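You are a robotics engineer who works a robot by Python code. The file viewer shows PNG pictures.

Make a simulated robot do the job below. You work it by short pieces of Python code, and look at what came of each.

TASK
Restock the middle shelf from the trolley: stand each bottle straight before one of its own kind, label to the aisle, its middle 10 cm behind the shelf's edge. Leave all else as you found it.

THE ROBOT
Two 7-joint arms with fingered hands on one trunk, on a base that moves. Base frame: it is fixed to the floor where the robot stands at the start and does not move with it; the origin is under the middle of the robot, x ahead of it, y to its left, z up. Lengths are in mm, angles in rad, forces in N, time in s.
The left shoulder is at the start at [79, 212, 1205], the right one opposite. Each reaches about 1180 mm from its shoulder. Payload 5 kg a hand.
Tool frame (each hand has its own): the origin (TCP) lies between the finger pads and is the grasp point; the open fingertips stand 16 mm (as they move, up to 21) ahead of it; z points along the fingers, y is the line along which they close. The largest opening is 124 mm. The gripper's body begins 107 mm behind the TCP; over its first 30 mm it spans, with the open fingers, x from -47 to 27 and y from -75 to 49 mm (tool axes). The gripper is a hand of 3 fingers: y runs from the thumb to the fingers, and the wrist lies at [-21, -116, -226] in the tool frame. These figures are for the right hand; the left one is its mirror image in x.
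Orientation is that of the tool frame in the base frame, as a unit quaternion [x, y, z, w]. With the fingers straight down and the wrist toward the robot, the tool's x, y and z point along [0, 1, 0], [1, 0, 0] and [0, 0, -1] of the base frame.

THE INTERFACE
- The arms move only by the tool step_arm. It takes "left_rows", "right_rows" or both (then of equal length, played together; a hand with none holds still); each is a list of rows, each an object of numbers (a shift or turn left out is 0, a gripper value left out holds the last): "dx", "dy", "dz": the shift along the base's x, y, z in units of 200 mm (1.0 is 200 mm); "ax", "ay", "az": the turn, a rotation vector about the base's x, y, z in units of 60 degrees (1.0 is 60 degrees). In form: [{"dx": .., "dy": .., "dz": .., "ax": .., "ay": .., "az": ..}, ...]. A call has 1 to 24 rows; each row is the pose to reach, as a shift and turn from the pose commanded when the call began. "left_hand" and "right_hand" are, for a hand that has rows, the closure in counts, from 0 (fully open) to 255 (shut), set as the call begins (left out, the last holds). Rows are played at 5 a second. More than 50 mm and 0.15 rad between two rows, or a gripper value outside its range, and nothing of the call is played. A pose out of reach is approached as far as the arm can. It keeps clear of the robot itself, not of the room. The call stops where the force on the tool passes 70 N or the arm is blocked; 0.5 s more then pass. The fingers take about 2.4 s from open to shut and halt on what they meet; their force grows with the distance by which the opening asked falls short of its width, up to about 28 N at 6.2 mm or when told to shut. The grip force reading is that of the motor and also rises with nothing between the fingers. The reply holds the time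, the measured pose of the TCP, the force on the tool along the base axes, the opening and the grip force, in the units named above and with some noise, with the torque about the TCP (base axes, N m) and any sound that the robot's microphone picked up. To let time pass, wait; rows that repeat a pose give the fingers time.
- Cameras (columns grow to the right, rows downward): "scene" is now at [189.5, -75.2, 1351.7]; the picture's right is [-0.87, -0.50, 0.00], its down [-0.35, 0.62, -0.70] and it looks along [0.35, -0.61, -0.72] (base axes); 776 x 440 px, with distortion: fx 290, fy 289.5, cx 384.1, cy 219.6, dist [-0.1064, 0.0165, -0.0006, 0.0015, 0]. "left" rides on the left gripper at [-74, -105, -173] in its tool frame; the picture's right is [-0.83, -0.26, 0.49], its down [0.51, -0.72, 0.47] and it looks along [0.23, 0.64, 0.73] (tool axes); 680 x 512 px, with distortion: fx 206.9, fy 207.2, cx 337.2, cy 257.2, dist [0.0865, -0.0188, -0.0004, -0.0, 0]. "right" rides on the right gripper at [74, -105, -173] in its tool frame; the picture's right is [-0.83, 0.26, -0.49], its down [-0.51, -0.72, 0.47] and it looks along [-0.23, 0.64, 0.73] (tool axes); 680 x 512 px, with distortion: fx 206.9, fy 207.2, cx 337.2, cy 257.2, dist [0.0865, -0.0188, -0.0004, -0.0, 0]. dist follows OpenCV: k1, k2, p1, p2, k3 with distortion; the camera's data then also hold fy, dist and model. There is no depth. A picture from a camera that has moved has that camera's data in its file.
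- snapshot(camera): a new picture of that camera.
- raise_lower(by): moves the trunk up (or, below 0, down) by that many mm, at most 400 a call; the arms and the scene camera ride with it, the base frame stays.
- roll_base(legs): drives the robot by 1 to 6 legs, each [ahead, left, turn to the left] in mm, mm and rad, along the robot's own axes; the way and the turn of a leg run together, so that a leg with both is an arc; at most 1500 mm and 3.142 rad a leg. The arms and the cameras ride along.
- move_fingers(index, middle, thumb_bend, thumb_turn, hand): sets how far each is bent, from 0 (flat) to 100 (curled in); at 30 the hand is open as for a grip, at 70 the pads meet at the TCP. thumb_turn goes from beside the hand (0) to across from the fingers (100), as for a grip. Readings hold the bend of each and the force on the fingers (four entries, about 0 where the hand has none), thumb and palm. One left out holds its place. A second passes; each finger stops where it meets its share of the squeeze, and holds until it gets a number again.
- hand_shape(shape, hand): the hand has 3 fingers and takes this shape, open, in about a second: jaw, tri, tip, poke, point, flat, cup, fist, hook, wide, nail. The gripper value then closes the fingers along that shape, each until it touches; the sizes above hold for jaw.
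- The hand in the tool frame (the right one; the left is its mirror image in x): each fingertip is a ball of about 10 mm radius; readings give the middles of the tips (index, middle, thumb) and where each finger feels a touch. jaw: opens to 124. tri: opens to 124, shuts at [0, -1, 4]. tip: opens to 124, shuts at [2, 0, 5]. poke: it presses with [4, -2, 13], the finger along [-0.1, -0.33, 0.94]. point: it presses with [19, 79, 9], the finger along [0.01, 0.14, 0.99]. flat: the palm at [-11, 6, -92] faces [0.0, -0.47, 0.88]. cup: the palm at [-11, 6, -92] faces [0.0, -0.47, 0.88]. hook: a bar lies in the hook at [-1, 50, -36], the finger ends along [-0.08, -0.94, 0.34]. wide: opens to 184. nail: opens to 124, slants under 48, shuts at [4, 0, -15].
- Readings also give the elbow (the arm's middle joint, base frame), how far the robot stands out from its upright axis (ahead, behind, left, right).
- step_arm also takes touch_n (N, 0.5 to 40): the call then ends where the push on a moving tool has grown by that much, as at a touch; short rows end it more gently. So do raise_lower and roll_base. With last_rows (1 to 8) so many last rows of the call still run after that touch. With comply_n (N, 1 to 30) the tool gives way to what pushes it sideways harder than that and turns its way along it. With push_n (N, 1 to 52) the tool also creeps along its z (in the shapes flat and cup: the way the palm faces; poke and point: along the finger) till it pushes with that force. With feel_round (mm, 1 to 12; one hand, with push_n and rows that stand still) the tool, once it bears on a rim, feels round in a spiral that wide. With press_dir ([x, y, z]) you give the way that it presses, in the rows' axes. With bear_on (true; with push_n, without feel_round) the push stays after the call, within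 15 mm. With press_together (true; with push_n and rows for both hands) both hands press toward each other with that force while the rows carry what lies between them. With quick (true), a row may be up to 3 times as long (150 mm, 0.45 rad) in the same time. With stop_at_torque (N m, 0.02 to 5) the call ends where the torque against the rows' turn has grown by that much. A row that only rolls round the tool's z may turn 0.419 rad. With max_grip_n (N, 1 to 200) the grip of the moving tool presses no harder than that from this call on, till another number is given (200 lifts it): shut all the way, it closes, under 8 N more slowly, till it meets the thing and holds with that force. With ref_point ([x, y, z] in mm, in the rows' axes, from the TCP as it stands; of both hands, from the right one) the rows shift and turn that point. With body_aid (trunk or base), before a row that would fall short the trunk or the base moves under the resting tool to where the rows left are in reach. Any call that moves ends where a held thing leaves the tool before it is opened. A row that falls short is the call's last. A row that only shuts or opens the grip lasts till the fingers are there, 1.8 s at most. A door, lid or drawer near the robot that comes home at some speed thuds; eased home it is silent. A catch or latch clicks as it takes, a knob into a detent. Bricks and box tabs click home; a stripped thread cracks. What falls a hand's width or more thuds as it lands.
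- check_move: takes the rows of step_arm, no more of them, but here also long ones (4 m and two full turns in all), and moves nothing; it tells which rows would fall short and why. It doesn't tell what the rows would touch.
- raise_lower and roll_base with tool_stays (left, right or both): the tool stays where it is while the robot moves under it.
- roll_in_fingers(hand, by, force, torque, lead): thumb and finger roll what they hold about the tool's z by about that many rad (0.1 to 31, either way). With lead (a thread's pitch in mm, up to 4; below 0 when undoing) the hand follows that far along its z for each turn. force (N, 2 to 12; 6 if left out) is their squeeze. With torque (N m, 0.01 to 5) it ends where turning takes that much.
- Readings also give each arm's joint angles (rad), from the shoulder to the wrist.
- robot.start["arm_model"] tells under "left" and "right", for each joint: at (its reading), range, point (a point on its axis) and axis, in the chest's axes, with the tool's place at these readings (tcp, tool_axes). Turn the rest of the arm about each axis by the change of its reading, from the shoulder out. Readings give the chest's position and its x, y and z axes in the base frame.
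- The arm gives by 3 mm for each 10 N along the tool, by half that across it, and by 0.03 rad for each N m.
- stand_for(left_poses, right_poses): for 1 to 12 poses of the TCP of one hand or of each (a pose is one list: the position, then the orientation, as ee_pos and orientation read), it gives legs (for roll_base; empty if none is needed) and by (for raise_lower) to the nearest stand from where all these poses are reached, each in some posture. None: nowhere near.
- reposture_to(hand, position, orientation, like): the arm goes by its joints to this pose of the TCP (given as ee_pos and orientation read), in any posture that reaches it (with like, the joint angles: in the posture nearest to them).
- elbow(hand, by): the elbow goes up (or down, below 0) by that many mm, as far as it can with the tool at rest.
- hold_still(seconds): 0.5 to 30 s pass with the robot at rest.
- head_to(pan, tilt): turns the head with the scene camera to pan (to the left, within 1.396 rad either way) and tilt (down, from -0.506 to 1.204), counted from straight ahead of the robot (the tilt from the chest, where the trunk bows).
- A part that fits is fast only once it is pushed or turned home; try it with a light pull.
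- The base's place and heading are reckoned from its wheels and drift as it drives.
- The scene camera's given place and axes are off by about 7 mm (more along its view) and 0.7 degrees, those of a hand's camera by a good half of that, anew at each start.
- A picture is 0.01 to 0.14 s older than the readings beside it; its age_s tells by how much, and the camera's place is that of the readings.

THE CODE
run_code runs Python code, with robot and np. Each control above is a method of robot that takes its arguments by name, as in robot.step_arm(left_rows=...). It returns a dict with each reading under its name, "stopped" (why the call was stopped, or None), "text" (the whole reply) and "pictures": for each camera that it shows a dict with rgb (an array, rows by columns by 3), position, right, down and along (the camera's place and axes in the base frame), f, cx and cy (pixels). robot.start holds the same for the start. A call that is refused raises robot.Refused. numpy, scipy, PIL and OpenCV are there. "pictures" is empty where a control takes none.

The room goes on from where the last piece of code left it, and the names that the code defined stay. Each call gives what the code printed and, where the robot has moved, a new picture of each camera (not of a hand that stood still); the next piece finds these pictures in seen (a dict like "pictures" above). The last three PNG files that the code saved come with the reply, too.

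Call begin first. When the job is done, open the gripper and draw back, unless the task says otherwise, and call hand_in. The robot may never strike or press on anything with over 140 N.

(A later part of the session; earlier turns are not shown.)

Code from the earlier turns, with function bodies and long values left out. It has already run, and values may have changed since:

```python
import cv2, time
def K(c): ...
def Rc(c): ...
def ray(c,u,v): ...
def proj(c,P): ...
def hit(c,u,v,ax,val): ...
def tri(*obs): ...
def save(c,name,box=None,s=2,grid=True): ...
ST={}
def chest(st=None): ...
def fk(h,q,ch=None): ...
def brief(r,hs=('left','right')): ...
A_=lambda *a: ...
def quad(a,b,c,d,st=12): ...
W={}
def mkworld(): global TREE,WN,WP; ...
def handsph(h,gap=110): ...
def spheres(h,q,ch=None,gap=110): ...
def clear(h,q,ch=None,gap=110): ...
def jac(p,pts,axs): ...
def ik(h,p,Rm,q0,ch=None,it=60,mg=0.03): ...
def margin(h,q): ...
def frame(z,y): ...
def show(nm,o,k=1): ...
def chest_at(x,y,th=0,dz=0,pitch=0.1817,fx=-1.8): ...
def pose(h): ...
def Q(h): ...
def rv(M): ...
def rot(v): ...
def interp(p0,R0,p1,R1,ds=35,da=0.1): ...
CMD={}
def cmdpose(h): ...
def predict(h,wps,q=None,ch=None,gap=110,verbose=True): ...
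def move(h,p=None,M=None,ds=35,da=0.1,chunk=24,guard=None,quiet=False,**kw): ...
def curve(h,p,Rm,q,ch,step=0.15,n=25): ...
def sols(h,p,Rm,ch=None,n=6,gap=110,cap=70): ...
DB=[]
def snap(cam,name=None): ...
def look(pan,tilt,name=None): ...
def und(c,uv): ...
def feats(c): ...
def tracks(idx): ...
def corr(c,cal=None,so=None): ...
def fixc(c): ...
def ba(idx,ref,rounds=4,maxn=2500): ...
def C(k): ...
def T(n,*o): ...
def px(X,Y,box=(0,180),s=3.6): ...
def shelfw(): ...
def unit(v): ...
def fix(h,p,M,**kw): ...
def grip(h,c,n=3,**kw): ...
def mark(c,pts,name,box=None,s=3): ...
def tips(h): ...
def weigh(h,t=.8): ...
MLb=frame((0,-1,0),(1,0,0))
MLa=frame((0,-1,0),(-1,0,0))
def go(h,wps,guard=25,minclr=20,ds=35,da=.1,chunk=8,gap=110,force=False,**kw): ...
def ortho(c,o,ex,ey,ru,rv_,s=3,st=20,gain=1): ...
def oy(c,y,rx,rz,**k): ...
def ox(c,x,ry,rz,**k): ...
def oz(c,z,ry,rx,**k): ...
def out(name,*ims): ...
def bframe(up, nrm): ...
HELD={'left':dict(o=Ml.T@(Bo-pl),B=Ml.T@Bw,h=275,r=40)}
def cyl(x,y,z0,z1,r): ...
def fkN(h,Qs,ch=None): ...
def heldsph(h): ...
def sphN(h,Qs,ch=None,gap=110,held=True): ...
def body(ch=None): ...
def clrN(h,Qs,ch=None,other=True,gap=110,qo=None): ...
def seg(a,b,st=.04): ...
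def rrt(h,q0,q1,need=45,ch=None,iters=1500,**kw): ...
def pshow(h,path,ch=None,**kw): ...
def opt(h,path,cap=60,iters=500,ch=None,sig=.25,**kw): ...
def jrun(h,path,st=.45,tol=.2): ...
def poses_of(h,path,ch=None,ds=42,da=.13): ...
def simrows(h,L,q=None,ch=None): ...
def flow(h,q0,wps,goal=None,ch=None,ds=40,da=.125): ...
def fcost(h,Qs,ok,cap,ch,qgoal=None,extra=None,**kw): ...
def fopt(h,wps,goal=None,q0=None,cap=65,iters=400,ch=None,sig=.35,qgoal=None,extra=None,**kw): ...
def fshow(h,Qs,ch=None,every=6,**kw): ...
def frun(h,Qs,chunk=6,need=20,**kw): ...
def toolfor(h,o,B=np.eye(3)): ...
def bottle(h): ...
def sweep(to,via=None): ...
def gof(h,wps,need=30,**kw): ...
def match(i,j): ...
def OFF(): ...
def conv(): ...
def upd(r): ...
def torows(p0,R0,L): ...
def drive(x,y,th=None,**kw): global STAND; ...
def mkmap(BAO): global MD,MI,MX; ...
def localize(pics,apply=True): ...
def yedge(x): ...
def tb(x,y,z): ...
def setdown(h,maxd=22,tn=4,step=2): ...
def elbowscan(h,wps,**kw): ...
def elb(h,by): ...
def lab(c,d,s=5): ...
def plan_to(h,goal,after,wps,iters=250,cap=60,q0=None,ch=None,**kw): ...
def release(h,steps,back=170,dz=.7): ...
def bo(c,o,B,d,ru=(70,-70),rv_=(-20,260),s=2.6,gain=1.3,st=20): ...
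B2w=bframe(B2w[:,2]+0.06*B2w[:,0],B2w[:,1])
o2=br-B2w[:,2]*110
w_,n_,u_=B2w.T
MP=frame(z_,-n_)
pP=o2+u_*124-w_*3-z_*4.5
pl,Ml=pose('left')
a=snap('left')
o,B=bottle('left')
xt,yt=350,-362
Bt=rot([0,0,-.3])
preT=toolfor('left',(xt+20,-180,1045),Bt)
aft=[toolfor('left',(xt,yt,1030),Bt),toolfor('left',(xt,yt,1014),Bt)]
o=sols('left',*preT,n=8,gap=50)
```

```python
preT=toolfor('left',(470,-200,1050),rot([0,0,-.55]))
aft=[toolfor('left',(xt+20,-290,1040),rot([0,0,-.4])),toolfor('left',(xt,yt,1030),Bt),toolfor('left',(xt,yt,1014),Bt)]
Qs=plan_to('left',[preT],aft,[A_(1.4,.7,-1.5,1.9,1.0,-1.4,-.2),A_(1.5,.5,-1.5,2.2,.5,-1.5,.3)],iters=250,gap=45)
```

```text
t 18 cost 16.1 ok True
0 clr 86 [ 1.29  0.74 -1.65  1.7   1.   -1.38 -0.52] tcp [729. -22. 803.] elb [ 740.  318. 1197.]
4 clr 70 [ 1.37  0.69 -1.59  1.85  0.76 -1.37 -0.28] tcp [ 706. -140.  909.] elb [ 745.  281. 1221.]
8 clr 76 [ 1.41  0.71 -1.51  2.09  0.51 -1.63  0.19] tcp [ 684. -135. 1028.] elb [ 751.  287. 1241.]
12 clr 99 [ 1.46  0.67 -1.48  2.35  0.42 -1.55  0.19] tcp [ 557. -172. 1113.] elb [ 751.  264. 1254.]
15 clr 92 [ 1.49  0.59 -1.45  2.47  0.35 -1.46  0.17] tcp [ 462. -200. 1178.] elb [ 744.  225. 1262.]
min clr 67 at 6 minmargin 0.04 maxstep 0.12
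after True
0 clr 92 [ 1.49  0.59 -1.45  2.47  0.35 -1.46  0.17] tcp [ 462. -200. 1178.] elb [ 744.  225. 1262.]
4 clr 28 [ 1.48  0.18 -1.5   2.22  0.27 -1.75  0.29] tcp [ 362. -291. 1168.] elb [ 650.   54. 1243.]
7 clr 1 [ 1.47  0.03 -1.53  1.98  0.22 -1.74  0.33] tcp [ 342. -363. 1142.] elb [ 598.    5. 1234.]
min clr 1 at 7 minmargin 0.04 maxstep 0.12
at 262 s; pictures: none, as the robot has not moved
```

```python
preT=toolfor('left',(530,-240,1040),rot([0,0,-.5]))
Qs=plan_to('left',[preT],aft,[A_(1.4,.7,-1.5,1.9,.8,-1.4,-.1),A_(1.5,.6,-1.5,2.2,.4,-1.5,.2)],iters=200,gap=45,cap=45)
if clrN('left',Qs,gap=45).min()>25 and frun('left',Qs,need=18,gap=45):
    fix('left',*preT);weigh('left',.5)
    a=snap('left');b=look(0.1,0.65)
    o,B=bottle('left');print(o,rv(B))
    out('a',bo(a,o,B,21),bo(b,o,B,21),bo(a,o,B,0),bo(b,o,B,0))
    out('b',*[ortho(c,o,B[:,1],B[:,2],(70,-70),(-20,260),s=2.6,gain=1.3) for c in(a,b)])
```

```text
t 11 cost 4.9 ok True
0 clr 86 [ 1.29  0.74 -1.65  1.7   1.   -1.38 -0.52] tcp [729. -22. 803.] elb [ 740.  318. 1197.]
4 clr 91 [ 1.39  0.76 -1.54  1.86  0.79 -1.38 -0.18] tcp [ 745. -114.  934.] elb [ 753.  315. 1236.]
8 clr 60 [ 1.45  0.77 -1.44  2.04  0.6  -1.39  0.07] tcp [ 716. -175. 1061.] elb [ 759.  313. 1260.]
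12 clr 59 [ 1.46  0.69 -1.43  2.26  0.44 -1.36  0.12] tcp [ 586. -218. 1132.] elb [ 754.  275. 1261.]
14 clr 51 [ 1.48  0.62 -1.43  2.33  0.36 -1.34  0.12] tcp [ 522. -240. 1168.] elb [ 748.  242. 1260.]
min clr 51 at 14 minmargin 0.18 maxstep 0.09
after True
0 clr 51 [ 1.48  0.62 -1.43  2.33  0.36 -1.34  0.12] tcp [ 522. -240. 1168.] elb [ 748.  242. 1260.]
4 clr 31 [ 1.47  0.26 -1.48  2.26  0.27 -1.68  0.25] tcp [ 394. -281. 1168.] elb [ 674.   88. 1241.]
8 clr 1 [ 1.46  0.03 -1.52  1.98  0.21 -1.74  0.32] tcp [ 342. -363. 1142.] elb [ 597.    6. 1229.]
min clr 1 at 8 minmargin 0.18 maxstep 0.12
t 267.0 stopped None base [132.6, 214.4, -0.7948] chest [127.8, 216.8, 1370.1] trunk [-550.0, 14.0]
left [522.3, -240.0, 1168.2] [0.8616, -0.2161, 0.4453, 0.1124] F [0.6, 0.0, -4.5] T [-0.01, 0.02, 0.0] gap 35.0 gf 28.0 ff [15.1, 10.9, 0.1, 0.0, 26.1, 0.0] 
   q [1.473, 0.623, -1.422, 2.327, 0.36, -1.344, 0.117] elb [745.0, 243.6, 1262.0]
   clr [55.] dq [-0.   -0.    0.01 -0.   -0.   -0.   -0.  ]
left F [-0.3, 0.2, -5.0] T [-0.02, 0.04, -0.03] gap 35.2 ff [15.0, 11.0, 0.0, 0.1, 26.3, 0.0] [522.7, -239.8, 1166.4]
[ 530.98  -239.87  1038.682] [-0.     0.001 -0.498]
at 269 s; pictures: scene, left, a.png, b.png
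```

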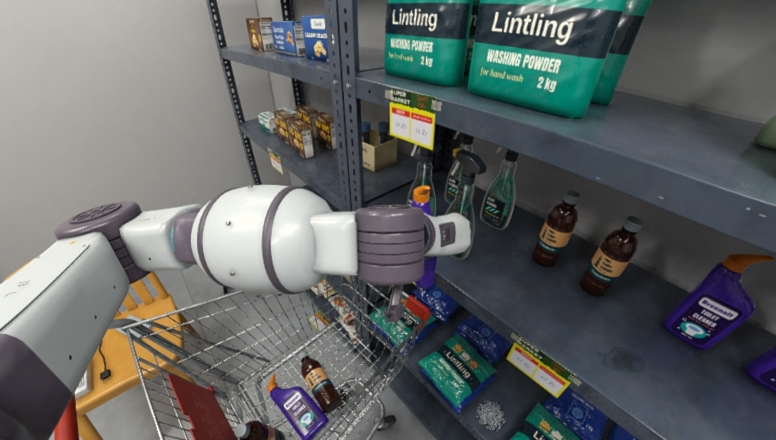

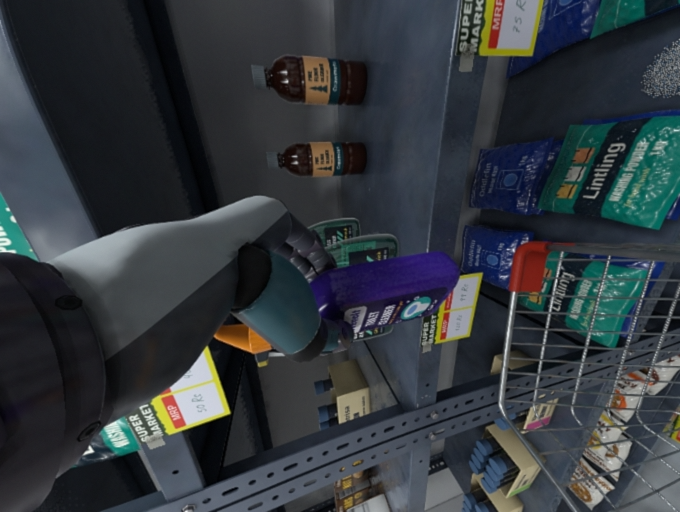

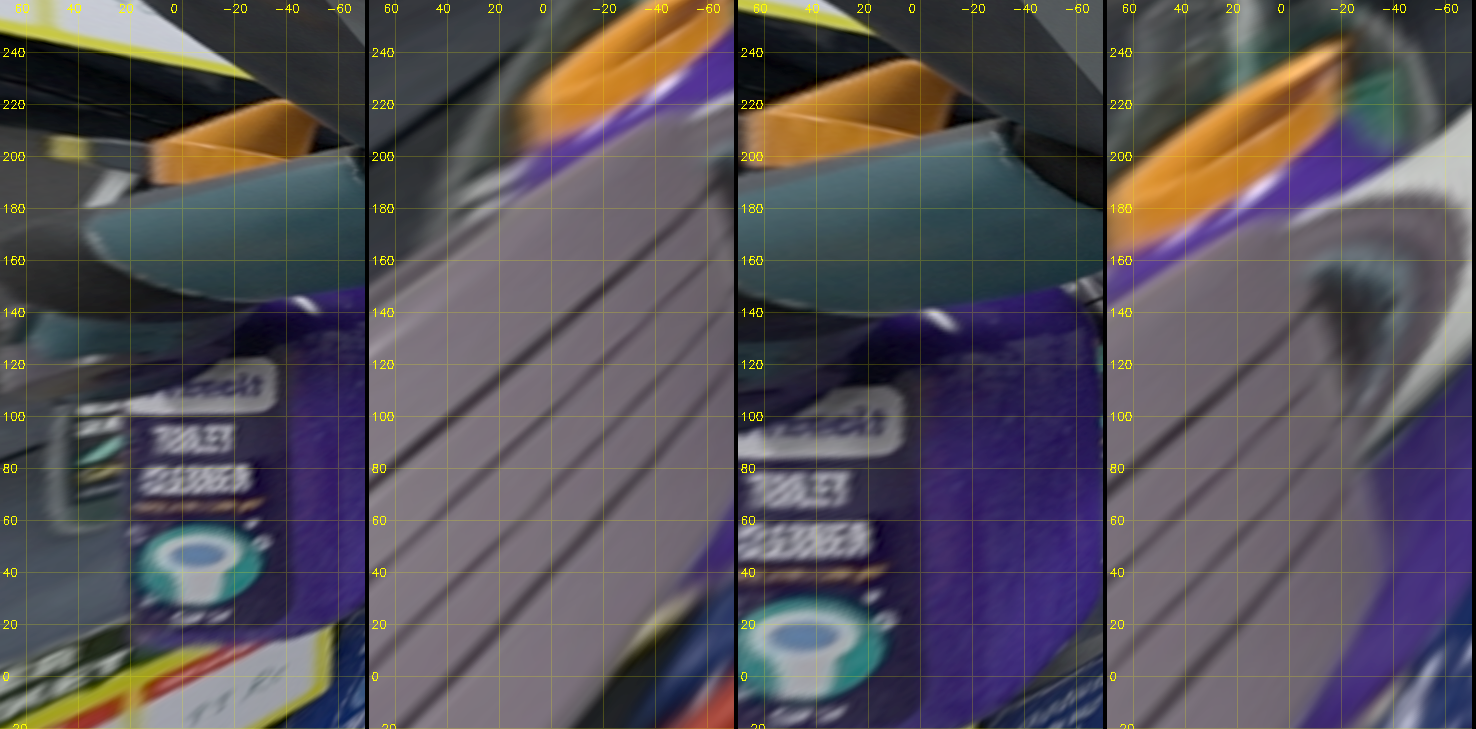

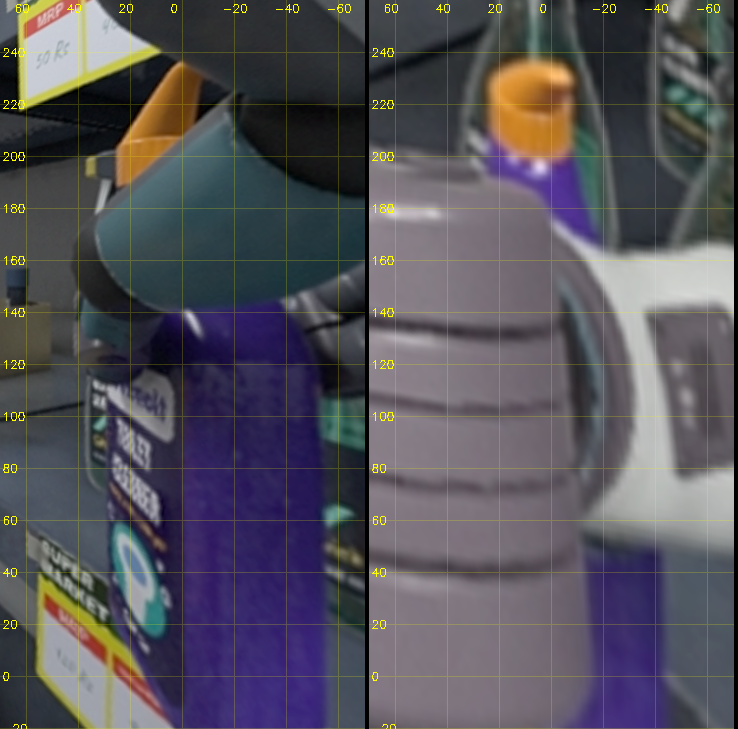

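```python
Ls=[c for c in DB if c['cam']=='left']
print([c['name'] for c in Ls[-4:]])
def crop(c,box,s,g=1.4):
    x0,y0,x1,y1=box;o=cv2.resize(np.ascontiguousarray(c['rgb'][y0:y1,x0:x1]),None,fx=s,fy=s,interpolation=cv2.INTER_CUBIC);return (255*(o/255.)**(1/g)).astype(np.uint8)
box=(200,240,470,365)
out('a',np.vstack([crop(Ls[-3],box,5),crop(Ls[-1],box,5)]))
save(b,'b',(390,170,470,300),8)
print(proj(C(b),[o+B@A_(-3,0,233),o+B@A_(-42,0,0),o+B@A_(27,0,188)]))
```

```text
['l_78', 'l_80', 'l_81', 'l_82']
[[426.301 187.417]
 [422.193 287.789]
 [419.475 199.338]]
at 269 s; pictures: a.png, b.png
```

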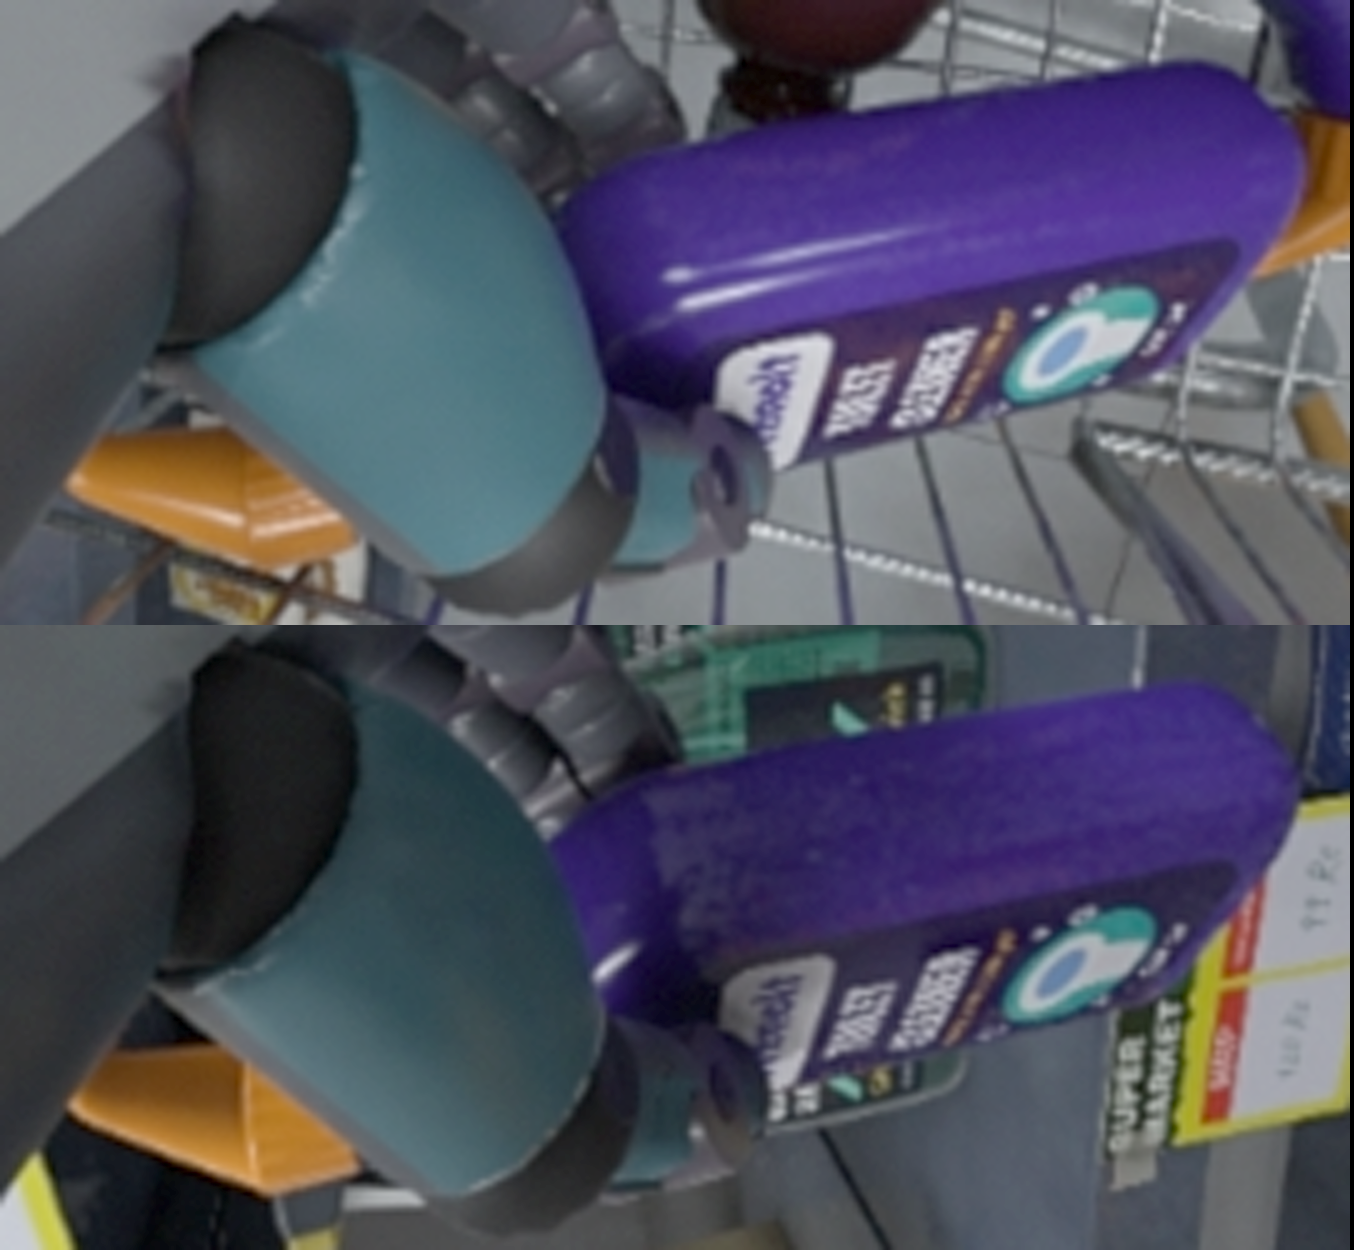

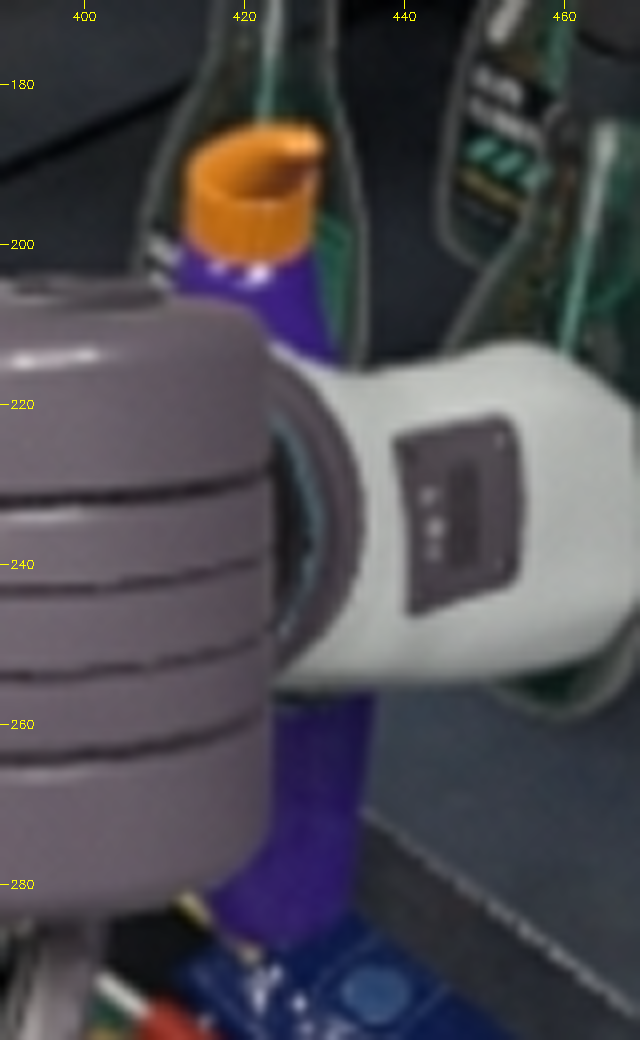

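```python
d=HELD['left'];d['o']=d['o']-d['B'][:,1]*3
aft=[toolfor('left',(xt+20,-280,1040),rot([0,0,-.4])),toolfor('left',(xt,yt,1030),Bt)]
if gof('left',aft,need=12,ds=20,gap=45):
    fix('left',*toolfor('left',(xt,yt,1024),Bt));weigh('left',.5)
    setdown('left',tn=3.5)
    a=snap('left');b=snap('scene')
```

```text
plan ok True clr 17 margin 0.19 q [ 1.47  0.03 -1.49  2.    0.23 -1.76  0.3 ] elb [ 599.    5. 1236.]
t 274.5 stopped None base [132.5, 214.4, -0.7948] chest [127.1, 217.0, 1370.3] trunk [-550.0, 14.0]
left [341.9, -359.8, 1157.0] [0.8783, -0.1299, 0.4547, 0.0702] F [0.0, 0.1, -5.4] T [0.0, 0.03, 0.01] gap 35.5 gf 27.8 ff [15.3, 10.7, 0.1, 0.0, 26.2, 0.0] 
   q [1.461, 0.03, -1.492, 1.997, 0.218, -1.758, 0.295] elb [597.0, 6.5, 1233.5]
   clr 59 hand-up
left F [0.4, -0.2, -4.6] T [0.0, 0.06, 0.01] gap 35.5 ff [15.3, 10.7, 0.1, 0.0, 26.2, 0.0] [344.2, -361.2, 1152.2]
stopped: stopped in row 10 (left hand): the force on the tool changed by as much as was asked; the commanded pose now lies on the row's line, as far along as the tool got
left F [0.8, -1.2, -3.4] T [0.0, 0.05, 0.01] gap 35.6 ff [15.6, 10.7, 0.0, 0.0, 26.3, 0.0] [343.4, -360.2, 1136.0]
base [ 350.7 -361.4 1008.3] tilt [ 0.001 -0.    -0.295]
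at 279 s; pictures: scene, left
```

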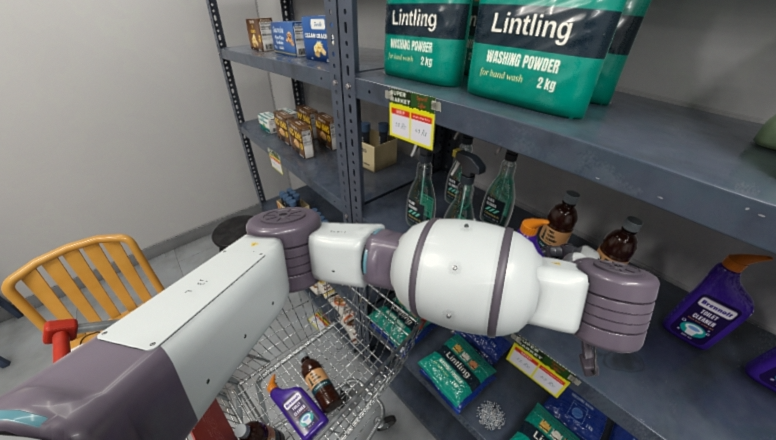

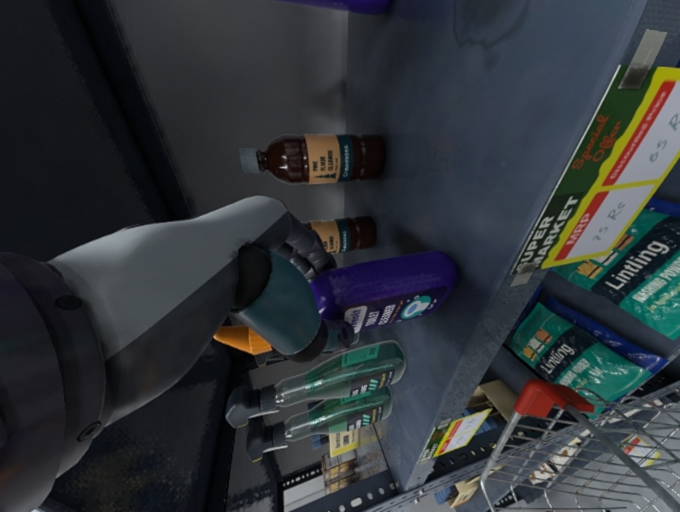

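```python
upd(robot.step_arm(left_rows=[dict(dz=-1.2/200)]*2));weigh('left',.6)
if ST['left_force'][2]>-2.5:
    for c in(180,165,140,100): upd(robot.step_arm(left_rows=[{}]*2,left_hand=c))
    print(ST['left_finger_gap'],ST['left_finger forces']);a=snap('left')
    oT,BT=bottle('left');HELD.pop('left');CMD.clear()
    p,M=pose('left');dd=-M[:,2].copy();dd[2]=0.1;dd=unit(dd)
    if move('left',p+dd*75,M,ds=10,touch_n=3):
        W['T']=cyl(oT[0],oT[1],1010,1245,42);mkworld()
        a=snap('left')
```

```text
left F [0.8, -0.9, 0.5] T [0.0, 0.03, 0.01] gap 35.7 ff [15.8, 10.8, 0.0, 0.0, 26.2, 0.0] [343.8, -360.5, 1135.7]
75.3 [0.1, 0.0, 0.0, 0.1, 0.0, 0.1]
t 289.2 stopped None base [132.5, 214.4, -0.7948] chest [126.0, 216.6, 1370.0] trunk [-549.0, 14.0]
left [274.0, -339.3, 1145.2] [0.8788, -0.127, 0.455, 0.0673] F [0.1, -0.3, 0.3] T [0.02, 0.01, 0.02] gap 75.3 gf 0.1 ff [0.0, 0.1, 0.1, 0.0, 0.1, 0.0] 
   q [1.429, -0.087, -1.539, 2.007, 0.178, -1.881, 0.351] elb [551.0, -25.3, 1220.7]
   clr 79 hand-up
at 289 s; pictures: scene, left
```

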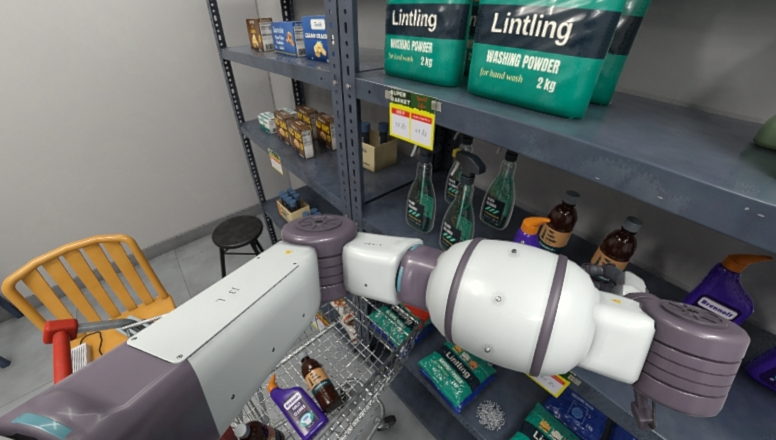

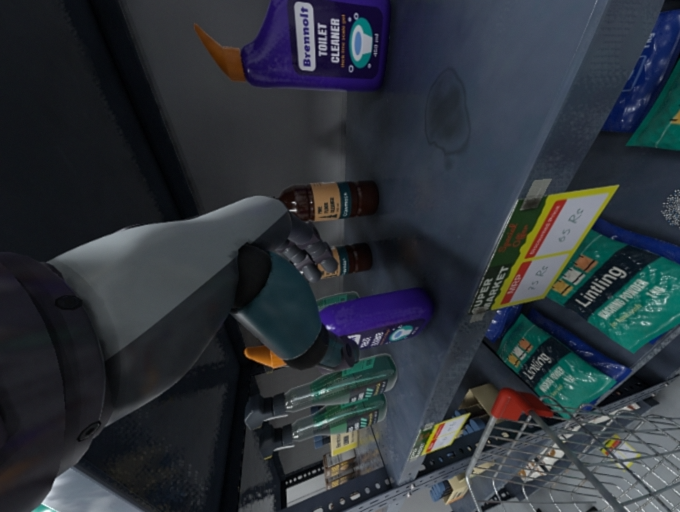

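```python
Ls=[c for c in DB if c['cam']=='left']
out('a',oy(Ls[-1],-565,(300,-40),(990,1260),s=2.3,gain=1.5),oy('s_51',-565,(300,-40),(990,1260),s=2.3,gain=1.5))
out('b',oy('l_82',-565,(430,180),(990,1240),s=2.1,gain=1.5),oy('l_55',-565,(430,180),(990,1240),s=2.1,gain=1.5),oy('s_51',-565,(430,180),(990,1240),s=2.1,gain=1.5))
oT=A_(oT[0],oT[1],1010);BT=rot([0,0,-.295]);print(oT)
MT=BT@MLa;pT=oT+A_(0,0,84)+BT[:,1]*3
preR=(pT+BT[:,1]*130+A_(0,0,15),MT)
o=sols('left',*preR,n=6);show('pre',o,2)
Qs=plan_to('left',[preR],[(pT,MT)],[A_(1.45,.2,-1.5,2.35,.2,-1.7,.3),A_(1.4,.6,-1.5,2.3,.2,-.8,0),A_(1.35,.8,-1.55,2.1,0,.4,-.4)],iters=300,gap=80,cap=50)
```

```text
[ 350.988 -361.623 1010.   ]
pre clr 74 upper-handle (hand 92 hand-T) q [ 1.15  0.8  -1.41  2.04 -0.39  0.49 -0.11] elb [ 729.  358. 1170.]
pre clr 85 upper-handle (hand 92 hand-T) q [ 1.19  0.8  -1.45  2.04  2.82 -0.48  2.97] elb [ 734.  355. 1181.]
t 28 cost 16.5 ok True
0 clr 42 [ 1.43 -0.09 -1.54  2.01  0.18 -1.88  0.35] tcp [ 273. -340. 1144.] elb [ 550.  -25. 1219.]
4 clr 64 [ 1.34  0.03 -1.5   2.09  0.22 -1.4   0.33] tcp [ 208. -356. 1119.] elb [ 583.   20. 1178.]
8 clr 81 [ 1.24  0.14 -1.45  2.17  0.31 -0.92  0.31] tcp [ 133. -326. 1133.] elb [ 609.   71. 1139.]
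12 clr 48 [ 1.18  0.25 -1.43  2.25  0.46 -0.44  0.3 ] tcp [  78. -253. 1188.] elb [ 633.  123. 1119.]
16 clr 106 [ 1.2   0.37 -1.46  2.33  0.6   0.04  0.35] tcp [  67. -157. 1265.] elb [ 666.  167. 1130.]
20 clr 49 [ 1.27  0.49 -1.53  2.41  0.64  0.52  0.51] tcp [  99.  -47. 1339.] elb [ 702.  205. 1165.]
24 clr 152 [ 1.34  0.65 -1.44  2.23  0.49  0.67  0.39] tcp [ 226. -141. 1334.] elb [ 737.  266. 1210.]
28 clr 86 [ 1.34  0.74 -1.44  2.14  0.27  0.64  0.16] tcp [ 304. -193. 1278.] elb [ 746.  308. 1221.]
32 clr 87 [ 1.32  0.81 -1.47  2.08  0.03  0.56 -0.09] tcp [ 379. -227. 1201.] elb [ 749.  344. 1223.]
35 clr 92 [ 1.27  0.81 -1.55  2.04 -0.18  0.47 -0.3 ] tcp [ 390. -234. 1109.] elb [ 742.  348. 1203.]
min clr 42 at 0 minmargin 0.11 maxstep 0.12
after True
0 clr 92 [ 1.27  0.81 -1.55  2.04 -0.18  0.47 -0.3 ] tcp [ 390. -234. 1109.] elb [ 742.  348. 1203.]
4 clr 13 [ 1.3   0.53 -1.55  1.8  -0.18  0.44 -0.27] tcp [ 352. -359. 1094.] elb [ 714.  220. 1181.]
min clr 13 at 4 minmargin 0.47 maxstep 0.07
at 289 s; pictures: a.png, b.png
```

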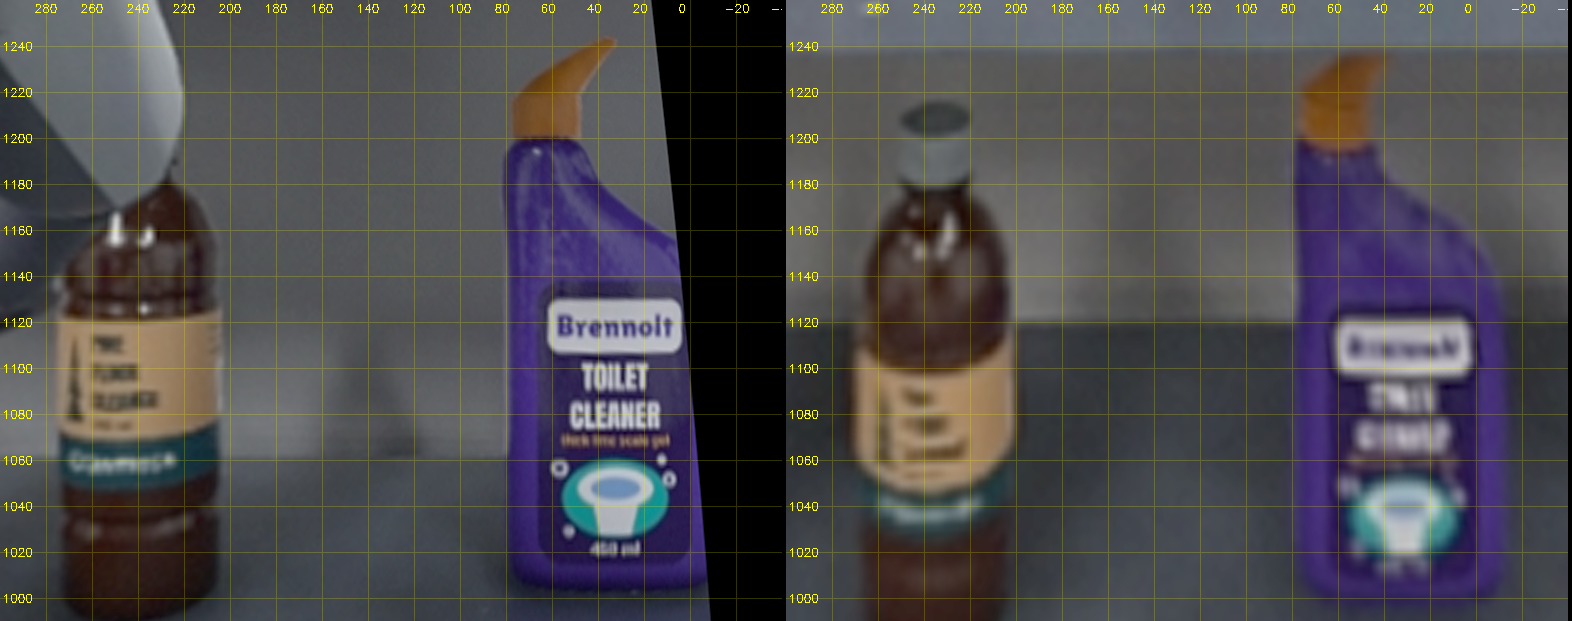

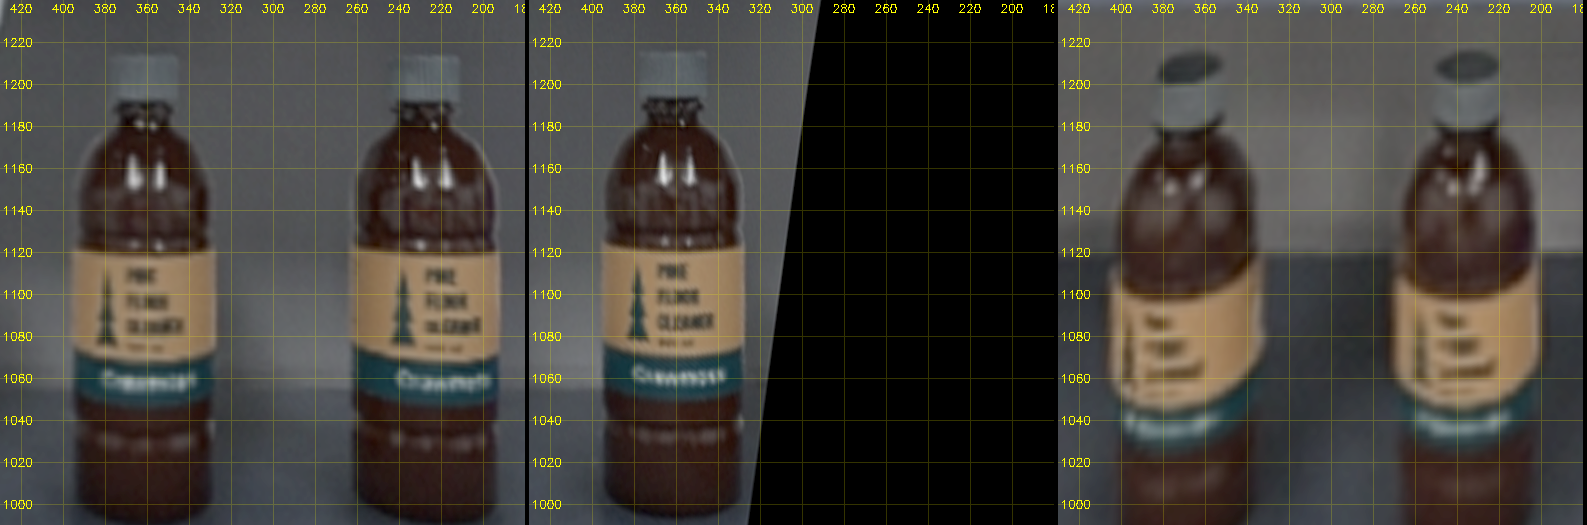

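```python
W['back']=np.vstack([cyl(x,y,1010,z,r_) for x,y,z,r_ in((684,-579,1285,42),(544,-579,1285,42),(363,-547,1212,33),(234,-547,1212,33),(33,-566,1245,42),(-118,-566,1245,42))]);mkworld()
p,M=pose('left')
def slerp(A,B,t): return rot(rv(B@A.T)*t)@A
wps=[(A_(270,-275,1150),slerp(M,MT,.12)),(A_(300,-225,1140),slerp(M,MT,.45)),preR]
Qs,ok=flow('left',Q('left'),[],wps);print(ok);fshow('left',Qs,every=2,gap=80)
if ok and clrN('left',Qs,gap=80).min()>25 and frun('left',Qs,need=18,gap=80):
    grip('left',15,n=3);fix('left',*preR)
    a=snap('left');b=snap('scene')
    out('a',bo(a,oT,BT,21),bo(b,oT,BT,21),bo(a,oT,BT,0),bo(b,oT,BT,0))
```

```text
True
0 clr 32 [ 1.43 -0.09 -1.54  2.01  0.18 -1.88  0.35] tcp [ 273. -340. 1144.] elb [ 550.  -25. 1219.]
2 clr 46 [ 1.45  0.03 -1.61  2.26  0.1  -1.84  0.34] tcp [ 270. -275. 1150.] elb [ 595.    8. 1223.]
4 clr 58 [ 1.48  0.17 -1.7   2.38 -0.01 -1.62  0.32] tcp [ 282. -255. 1146.] elb [ 646.   56. 1235.]
6 clr 71 [ 1.51  0.34 -1.8   2.46 -0.15 -1.36  0.3 ] tcp [ 294. -235. 1142.] elb [ 694.  118. 1250.]
8 clr 79 [ 1.54  0.51 -1.88  2.47 -0.32 -1.    0.31] tcp [ 311. -226. 1136.] elb [ 733.  193. 1266.]
10 clr 77 [ 1.52  0.67 -1.88  2.4  -0.54 -0.6   0.38] tcp [ 334. -228. 1128.] elb [ 753.  265. 1268.]
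12 clr 77 [ 1.32  0.79 -1.66  2.28 -0.88 -0.13  0.54] tcp [ 356. -231. 1121.] elb [ 746.  336. 1214.]
14 clr 1 [ 0.89  0.75 -1.11  2.13 -0.94  0.45  0.4 ] tcp [ 379. -233. 1113.] elb [ 685.  380. 1095.]
15 clr -2 [ 0.85  0.72 -1.03  2.04 -0.85  0.64  0.27] tcp [ 390. -234. 1109.] elb [ 675.  374. 1079.]
min clr -2 at 15 minmargin 0.02 maxstep 0.33
at 289 s; pictures: none, as the robot has not moved
```

```python
Q1,ok=flow('left',Q('left'),[],[(A_(270,-280,1150),slerp(M,MT,.1))])
Q2=plan_to('left',[preR],[(pT,MT)],[A_(1.48,.4,-1.65,2.3,0,-1.3,.2),A_(1.4,.7,-1.6,2.2,0,-.4,0),A_(1.33,.8,-1.58,2.05,-.1,.42,-.35)],iters=200,gap=80,cap=50,q0=Q1[-1],sig=.15)
Qs=np.vstack([Q1,Q2[1:]]);print(clrN('left',Qs,gap=80).round(0))
```

```text
t 18 cost 8.6 ok True
0 clr 47 [ 1.44  0.01 -1.6   2.23  0.12 -1.86  0.35] tcp [ 270. -280. 1150.] elb [ 588.    3. 1221.]
4 clr 81 [ 1.41  0.11 -1.67  2.25  0.03 -1.38  0.35] tcp [ 214. -305. 1112.] elb [ 620.   41. 1204.]
8 clr 55 [ 1.39  0.23 -1.73  2.27  0.09 -0.9   0.34] tcp [ 156. -273. 1069.] elb [ 652.   86. 1193.]
12 clr 68 [ 1.39  0.42 -1.84  2.27  0.12 -0.42  0.24] tcp [ 167. -212. 1021.] elb [ 701.  163. 1202.]
16 clr 73 [ 1.37  0.62 -1.82  2.17 -0.03  0.06  0.12] tcp [ 244. -209. 1024.] elb [ 733.  254. 1206.]
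20 clr 72 [ 1.3   0.77 -1.65  2.11 -0.17  0.34 -0.11] tcp [ 340. -221. 1075.] elb [ 742.  328. 1204.]
22 clr 92 [ 1.25  0.81 -1.52  2.04 -0.21  0.47 -0.26] tcp [ 390. -234. 1109.] elb [ 740.  349. 1198.]
min clr 47 at 0 minmargin 0.15 maxstep 0.12
after True
0 clr 92 [ 1.25  0.81 -1.52  2.04 -0.21  0.47 -0.26] tcp [ 390. -234. 1109.] elb [ 740.  349. 1198.]
4 clr 13 [ 1.29  0.53 -1.53  1.8  -0.22  0.45 -0.24] tcp [ 352. -359. 1094.] elb [ 712.  222. 1175.]
min clr 13 at 4 minmargin 0.47 maxstep 0.07
[32. 32. 43. 58. 74. 76. 82. 75. 65. 57. 53. 51. 57. 68. 67. 68. 72. 73. 75. 80. 73. 71. 76. 80. 85.]
at 289 s; pictures: none, as the robot has not moved
```

```python
if frun('left',Qs,need=18,gap=80):
    grip('left',15,n=3);fix('left',*preR)
    a=snap('left');b=snap('scene')
    out('a',bo(a,oT,BT,21),bo(b,oT,BT,21),bo(a,oT,BT,0),bo(b,oT,BT,0))
```

```text
t 296.5 stopped None base [132.5, 214.4, -0.7948] chest [127.9, 217.3, 1369.6] trunk [-549.0, 14.0]
left [388.8, -235.1, 1106.2] [-0.4185, 0.5711, -0.4194, -0.5681] F [-0.3, -0.2, 0.4] T [-0.01, -0.01, -0.02] gap 75.5 gf 0.0 ff [0.0, 0.0, 0.0, 0.1, 0.0, 0.1] 
   q [1.257, 0.801, -1.529, 2.04, -0.218, 0.473, -0.26] elb [740.0, 348.2, 1197.9]
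   clr [84.] dq [ 0.01 -0.01 -0.01 -0.   -0.    0.    0.  ]
t 298.3 stopped None base [132.5, 214.4, -0.7948] chest [127.6, 217.4, 1369.7] trunk [-549.0, 14.0]
left [388.5, -235.1, 1106.4] [-0.4202, 0.5697, -0.4202, -0.5677] F [0.1, 0.2, -0.1] T [-0.02, 0.01, 0.0] gap 116.4 gf 0.1 ff [0.1, 0.0, 0.1, 0.0, 0.0, 0.1] 
   q [1.255, 0.801, -1.527, 2.042, -0.218, 0.469, -0.262] elb [741.6, 347.6, 1196.0]
   tips [[-8.7, 67.3, 5.1], [16.8, 68.0, 5.0], [1.2, -70.0, 2.7]]
["left joints allow a turn about the tool's z of: [3.84, -2.443]"]
at 299 s; pictures: scene, left, a.png
```

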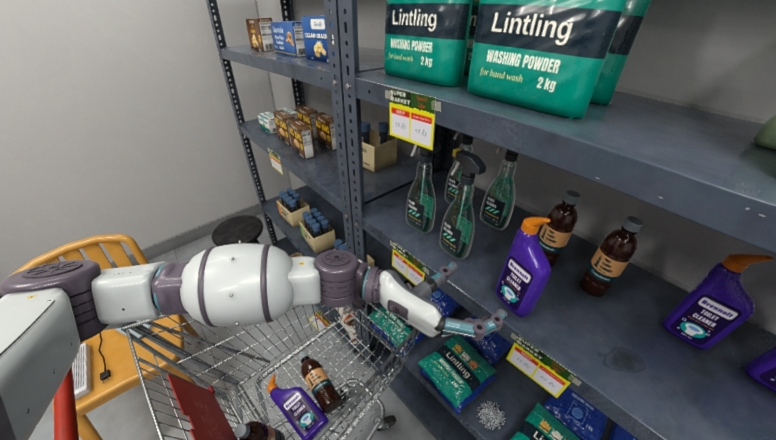

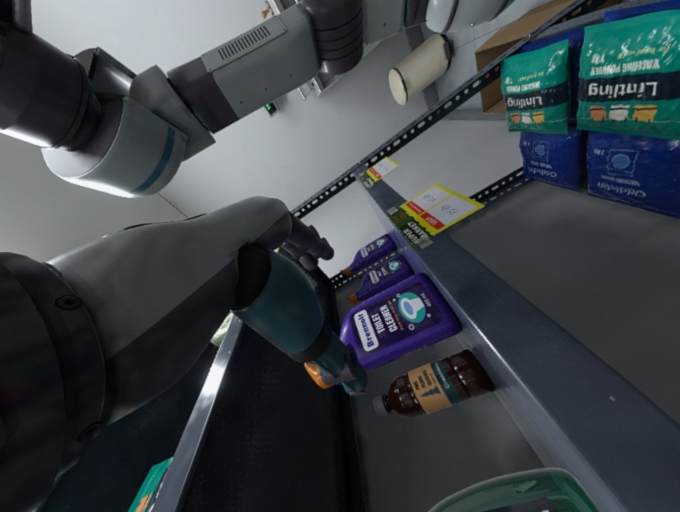

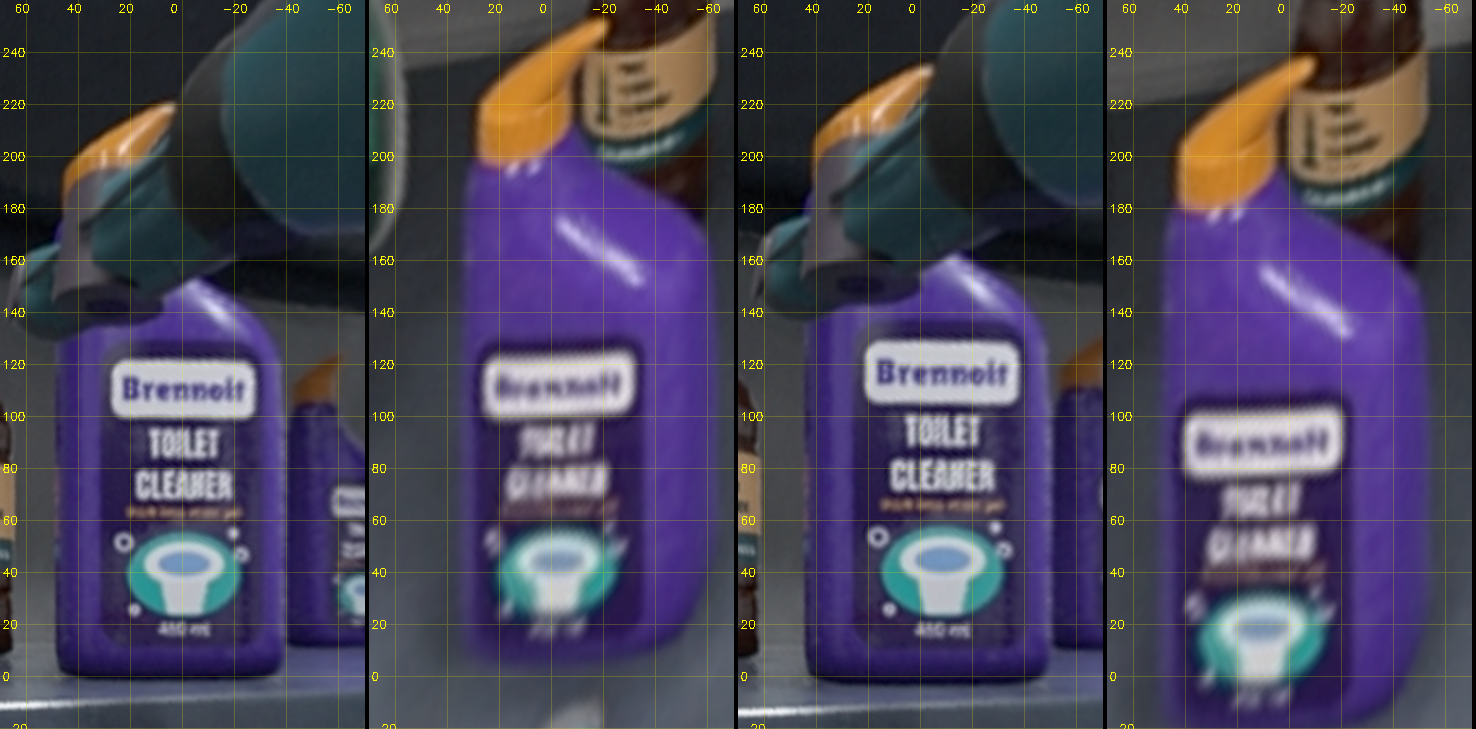

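```python
oT=oT-BT[:,0]*1.5-BT[:,1]*1.5;pT=oT+A_(0,0,84)+BT[:,1]*3
W.pop('T');mkworld()
move('left',pT+BT[:,1]*60,MT,ds=20,quiet=True)
if move('left',pT,MT,ds=10,touch_n=3,quiet=True):
    fix('left',pT,MT);grip('left',255,n=6)
    pl,Ml=pose('left');HELD['left']=dict(o=Ml.T@(oT-pl),B=Ml.T@BT,h=234,r=30)
    a0=snap('left')
    move('left',pT+A_(0,0,25),MT,ds=6);weigh('left',.5)
    a=snap('left');b=snap('scene');o,B=bottle('left')
    out('a',bo(a0,oT,BT,21),bo(a,o,B,21),bo(b,o,B,21))
for st in[(0,215,-.8),(-60,240,-.8),(-150,260,-.8),(-250,260,-.8)]:
    ch=chest_at(*st);print(st,'right park clr',clrN('right',Q('right'),ch,other=False).round(0))
    for nm,x,M_ in(('-118a',-118,MLa),('33b',33,MLb),('33a',33,MLa)):
        o_=sols('left',(x,-403,1094),M_,ch,n=5);show(' '+nm,o_,1)
        if o_:print('     with body',clrN('left',o_[0][3],ch,other=False).round(0))
```

```text
t 307.1 stopped None base [132.5, 214.4, -0.7948] chest [126.4, 216.3, 1370.7] trunk [-549.0, 14.0]
left [348.7, -361.5, 1092.9] [-0.4201, 0.5687, -0.4231, -0.5666] F [1.5, -1.1, -0.5] T [-0.07, -0.1, 0.02] gap 87.4 gf 27.7 ff [9.7, 13.6, 0.0, 0.0, 24.9, 0.1] 
   q [1.281, 0.522, -1.529, 1.794, -0.239, 0.436, -0.225] elb [712.0, 220.5, 1170.9]
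   tips [[-8.3, 53.9, 7.3], [16.5, 53.6, 4.2], [0.0, -48.5, 3.3]]
["left joints allow a turn about the tool's z of: [4.014, -2.443]"]
t 308.6 stopped None base [132.5, 214.4, -0.7948] chest [126.4, 216.0, 1370.7] trunk [-549.0, 14.0]
left [348.1, -361.5, 1118.9] [0.4212, -0.5657, 0.4232, 0.5687] F [0.2, 0.1, -5.7] T [0.0, -0.02, 0.0] gap 86.2 gf 28.3 ff [10.9, 13.7, 0.0, 0.0, 24.7, 0.0] 
   q [1.323, 0.531, -1.536, 1.822, -0.202, 0.417, -0.218] elb [717.6, 215.6, 1190.5]
   clr 50 cam-mid
left F [0.2, 0.2, -5.7] T [0.03, -0.01, -0.03] gap 86.3 ff [10.2, 15.1, 0.1, 0.0, 25.3, 0.0] [348.0, -361.5, 1119.1]
(0, 215, -0.8) right park clr [69.]
 -118a clr 91 upper-near (hand -17 hand-post) q [ 1.01 -0.05 -1.59  1.86 -0.27 -0.47 -0.5 ] elb [ 366.   58. 1043.]
     with body [-17.]
 33b clr 81 fore-mid (hand 38 hand-mid) q [ 0.77 -0.17 -1.55  1.73  2.17  1.61 -0.28] elb [261.  85. 978.]
     with body [-18.]
 33a clr 70 upper-near (hand 40 cam-mid) q [ 1.02  0.2  -1.44  1.93  0.09 -0.27 -0.81] elb [ 456.  136. 1051.]
     with body [-2.]
(-60, 240, -0.8) right park clr [78.]
 -118a clr 89 upper-near (hand -17 hand-post) q [ 0.85 -0.   -1.36  1.84  0.24 -0.37 -1.15] elb [289. 134. 994.]
     with body [-17.]
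 33b clr 81 fore-mid (hand 38 hand-mid) q [ 0.9  -0.1  -1.56  1.73  2.3   1.61 -0.2 ] elb [ 263.   93. 1012.]
     with body [-18.]
 33a clr 105 fore-mid (hand 40 cam-mid) q [ 1.51  0.22 -1.88  1.86 -1.03 -0.4   0.73] elb [ 474.   95. 1242.]
     with body [-2.]
(-150, 260, -0.8) right park clr [77.]
 -118a clr 105 fore-mid (hand -17 hand-post) q [ 0.68  0.01 -1.06  1.81 -2.23  0.48  1.19] elb [163. 200. 954.]
     with body [-17.]
 33b clr 81 fore-mid (hand 38 hand-mid) q [ 0.9   0.01 -1.44  1.73  2.33  1.45 -0.2 ] elb [ 216.  144. 1011.]
     with body [-18.]
 33a clr 105 fore-mid (hand 40 cam-mid) q [ 1.23  0.35 -1.51  1.77 -2.39 -0.02  1.89] elb [ 387.  195. 1140.]
     with body [-2.]
(-250, 260, -0.8) right park clr [83.]
 -118a clr 105 fore-mid (hand -17 hand-post) q [ 1.08  0.27 -1.36  1.8  -2.2   0.13  1.56] elb [ 239.  192. 1078.]
     with body [-17.]
 33b clr 81 fore-mid (hand 38 hand-mid) q [ 0.57 -0.01 -0.97  1.76 -0.96 -1.    2.66] elb [ 28. 228. 931.]
     with body [-18.]
 33a clr 105 fore-mid (hand 40 cam-mid) q [ 0.96  0.35 -1.06  1.68 -1.21  0.41  0.52] elb [ 244.  250. 1050.]
     with body [-2.]
at 309 s; pictures: scene, left, a.png
```

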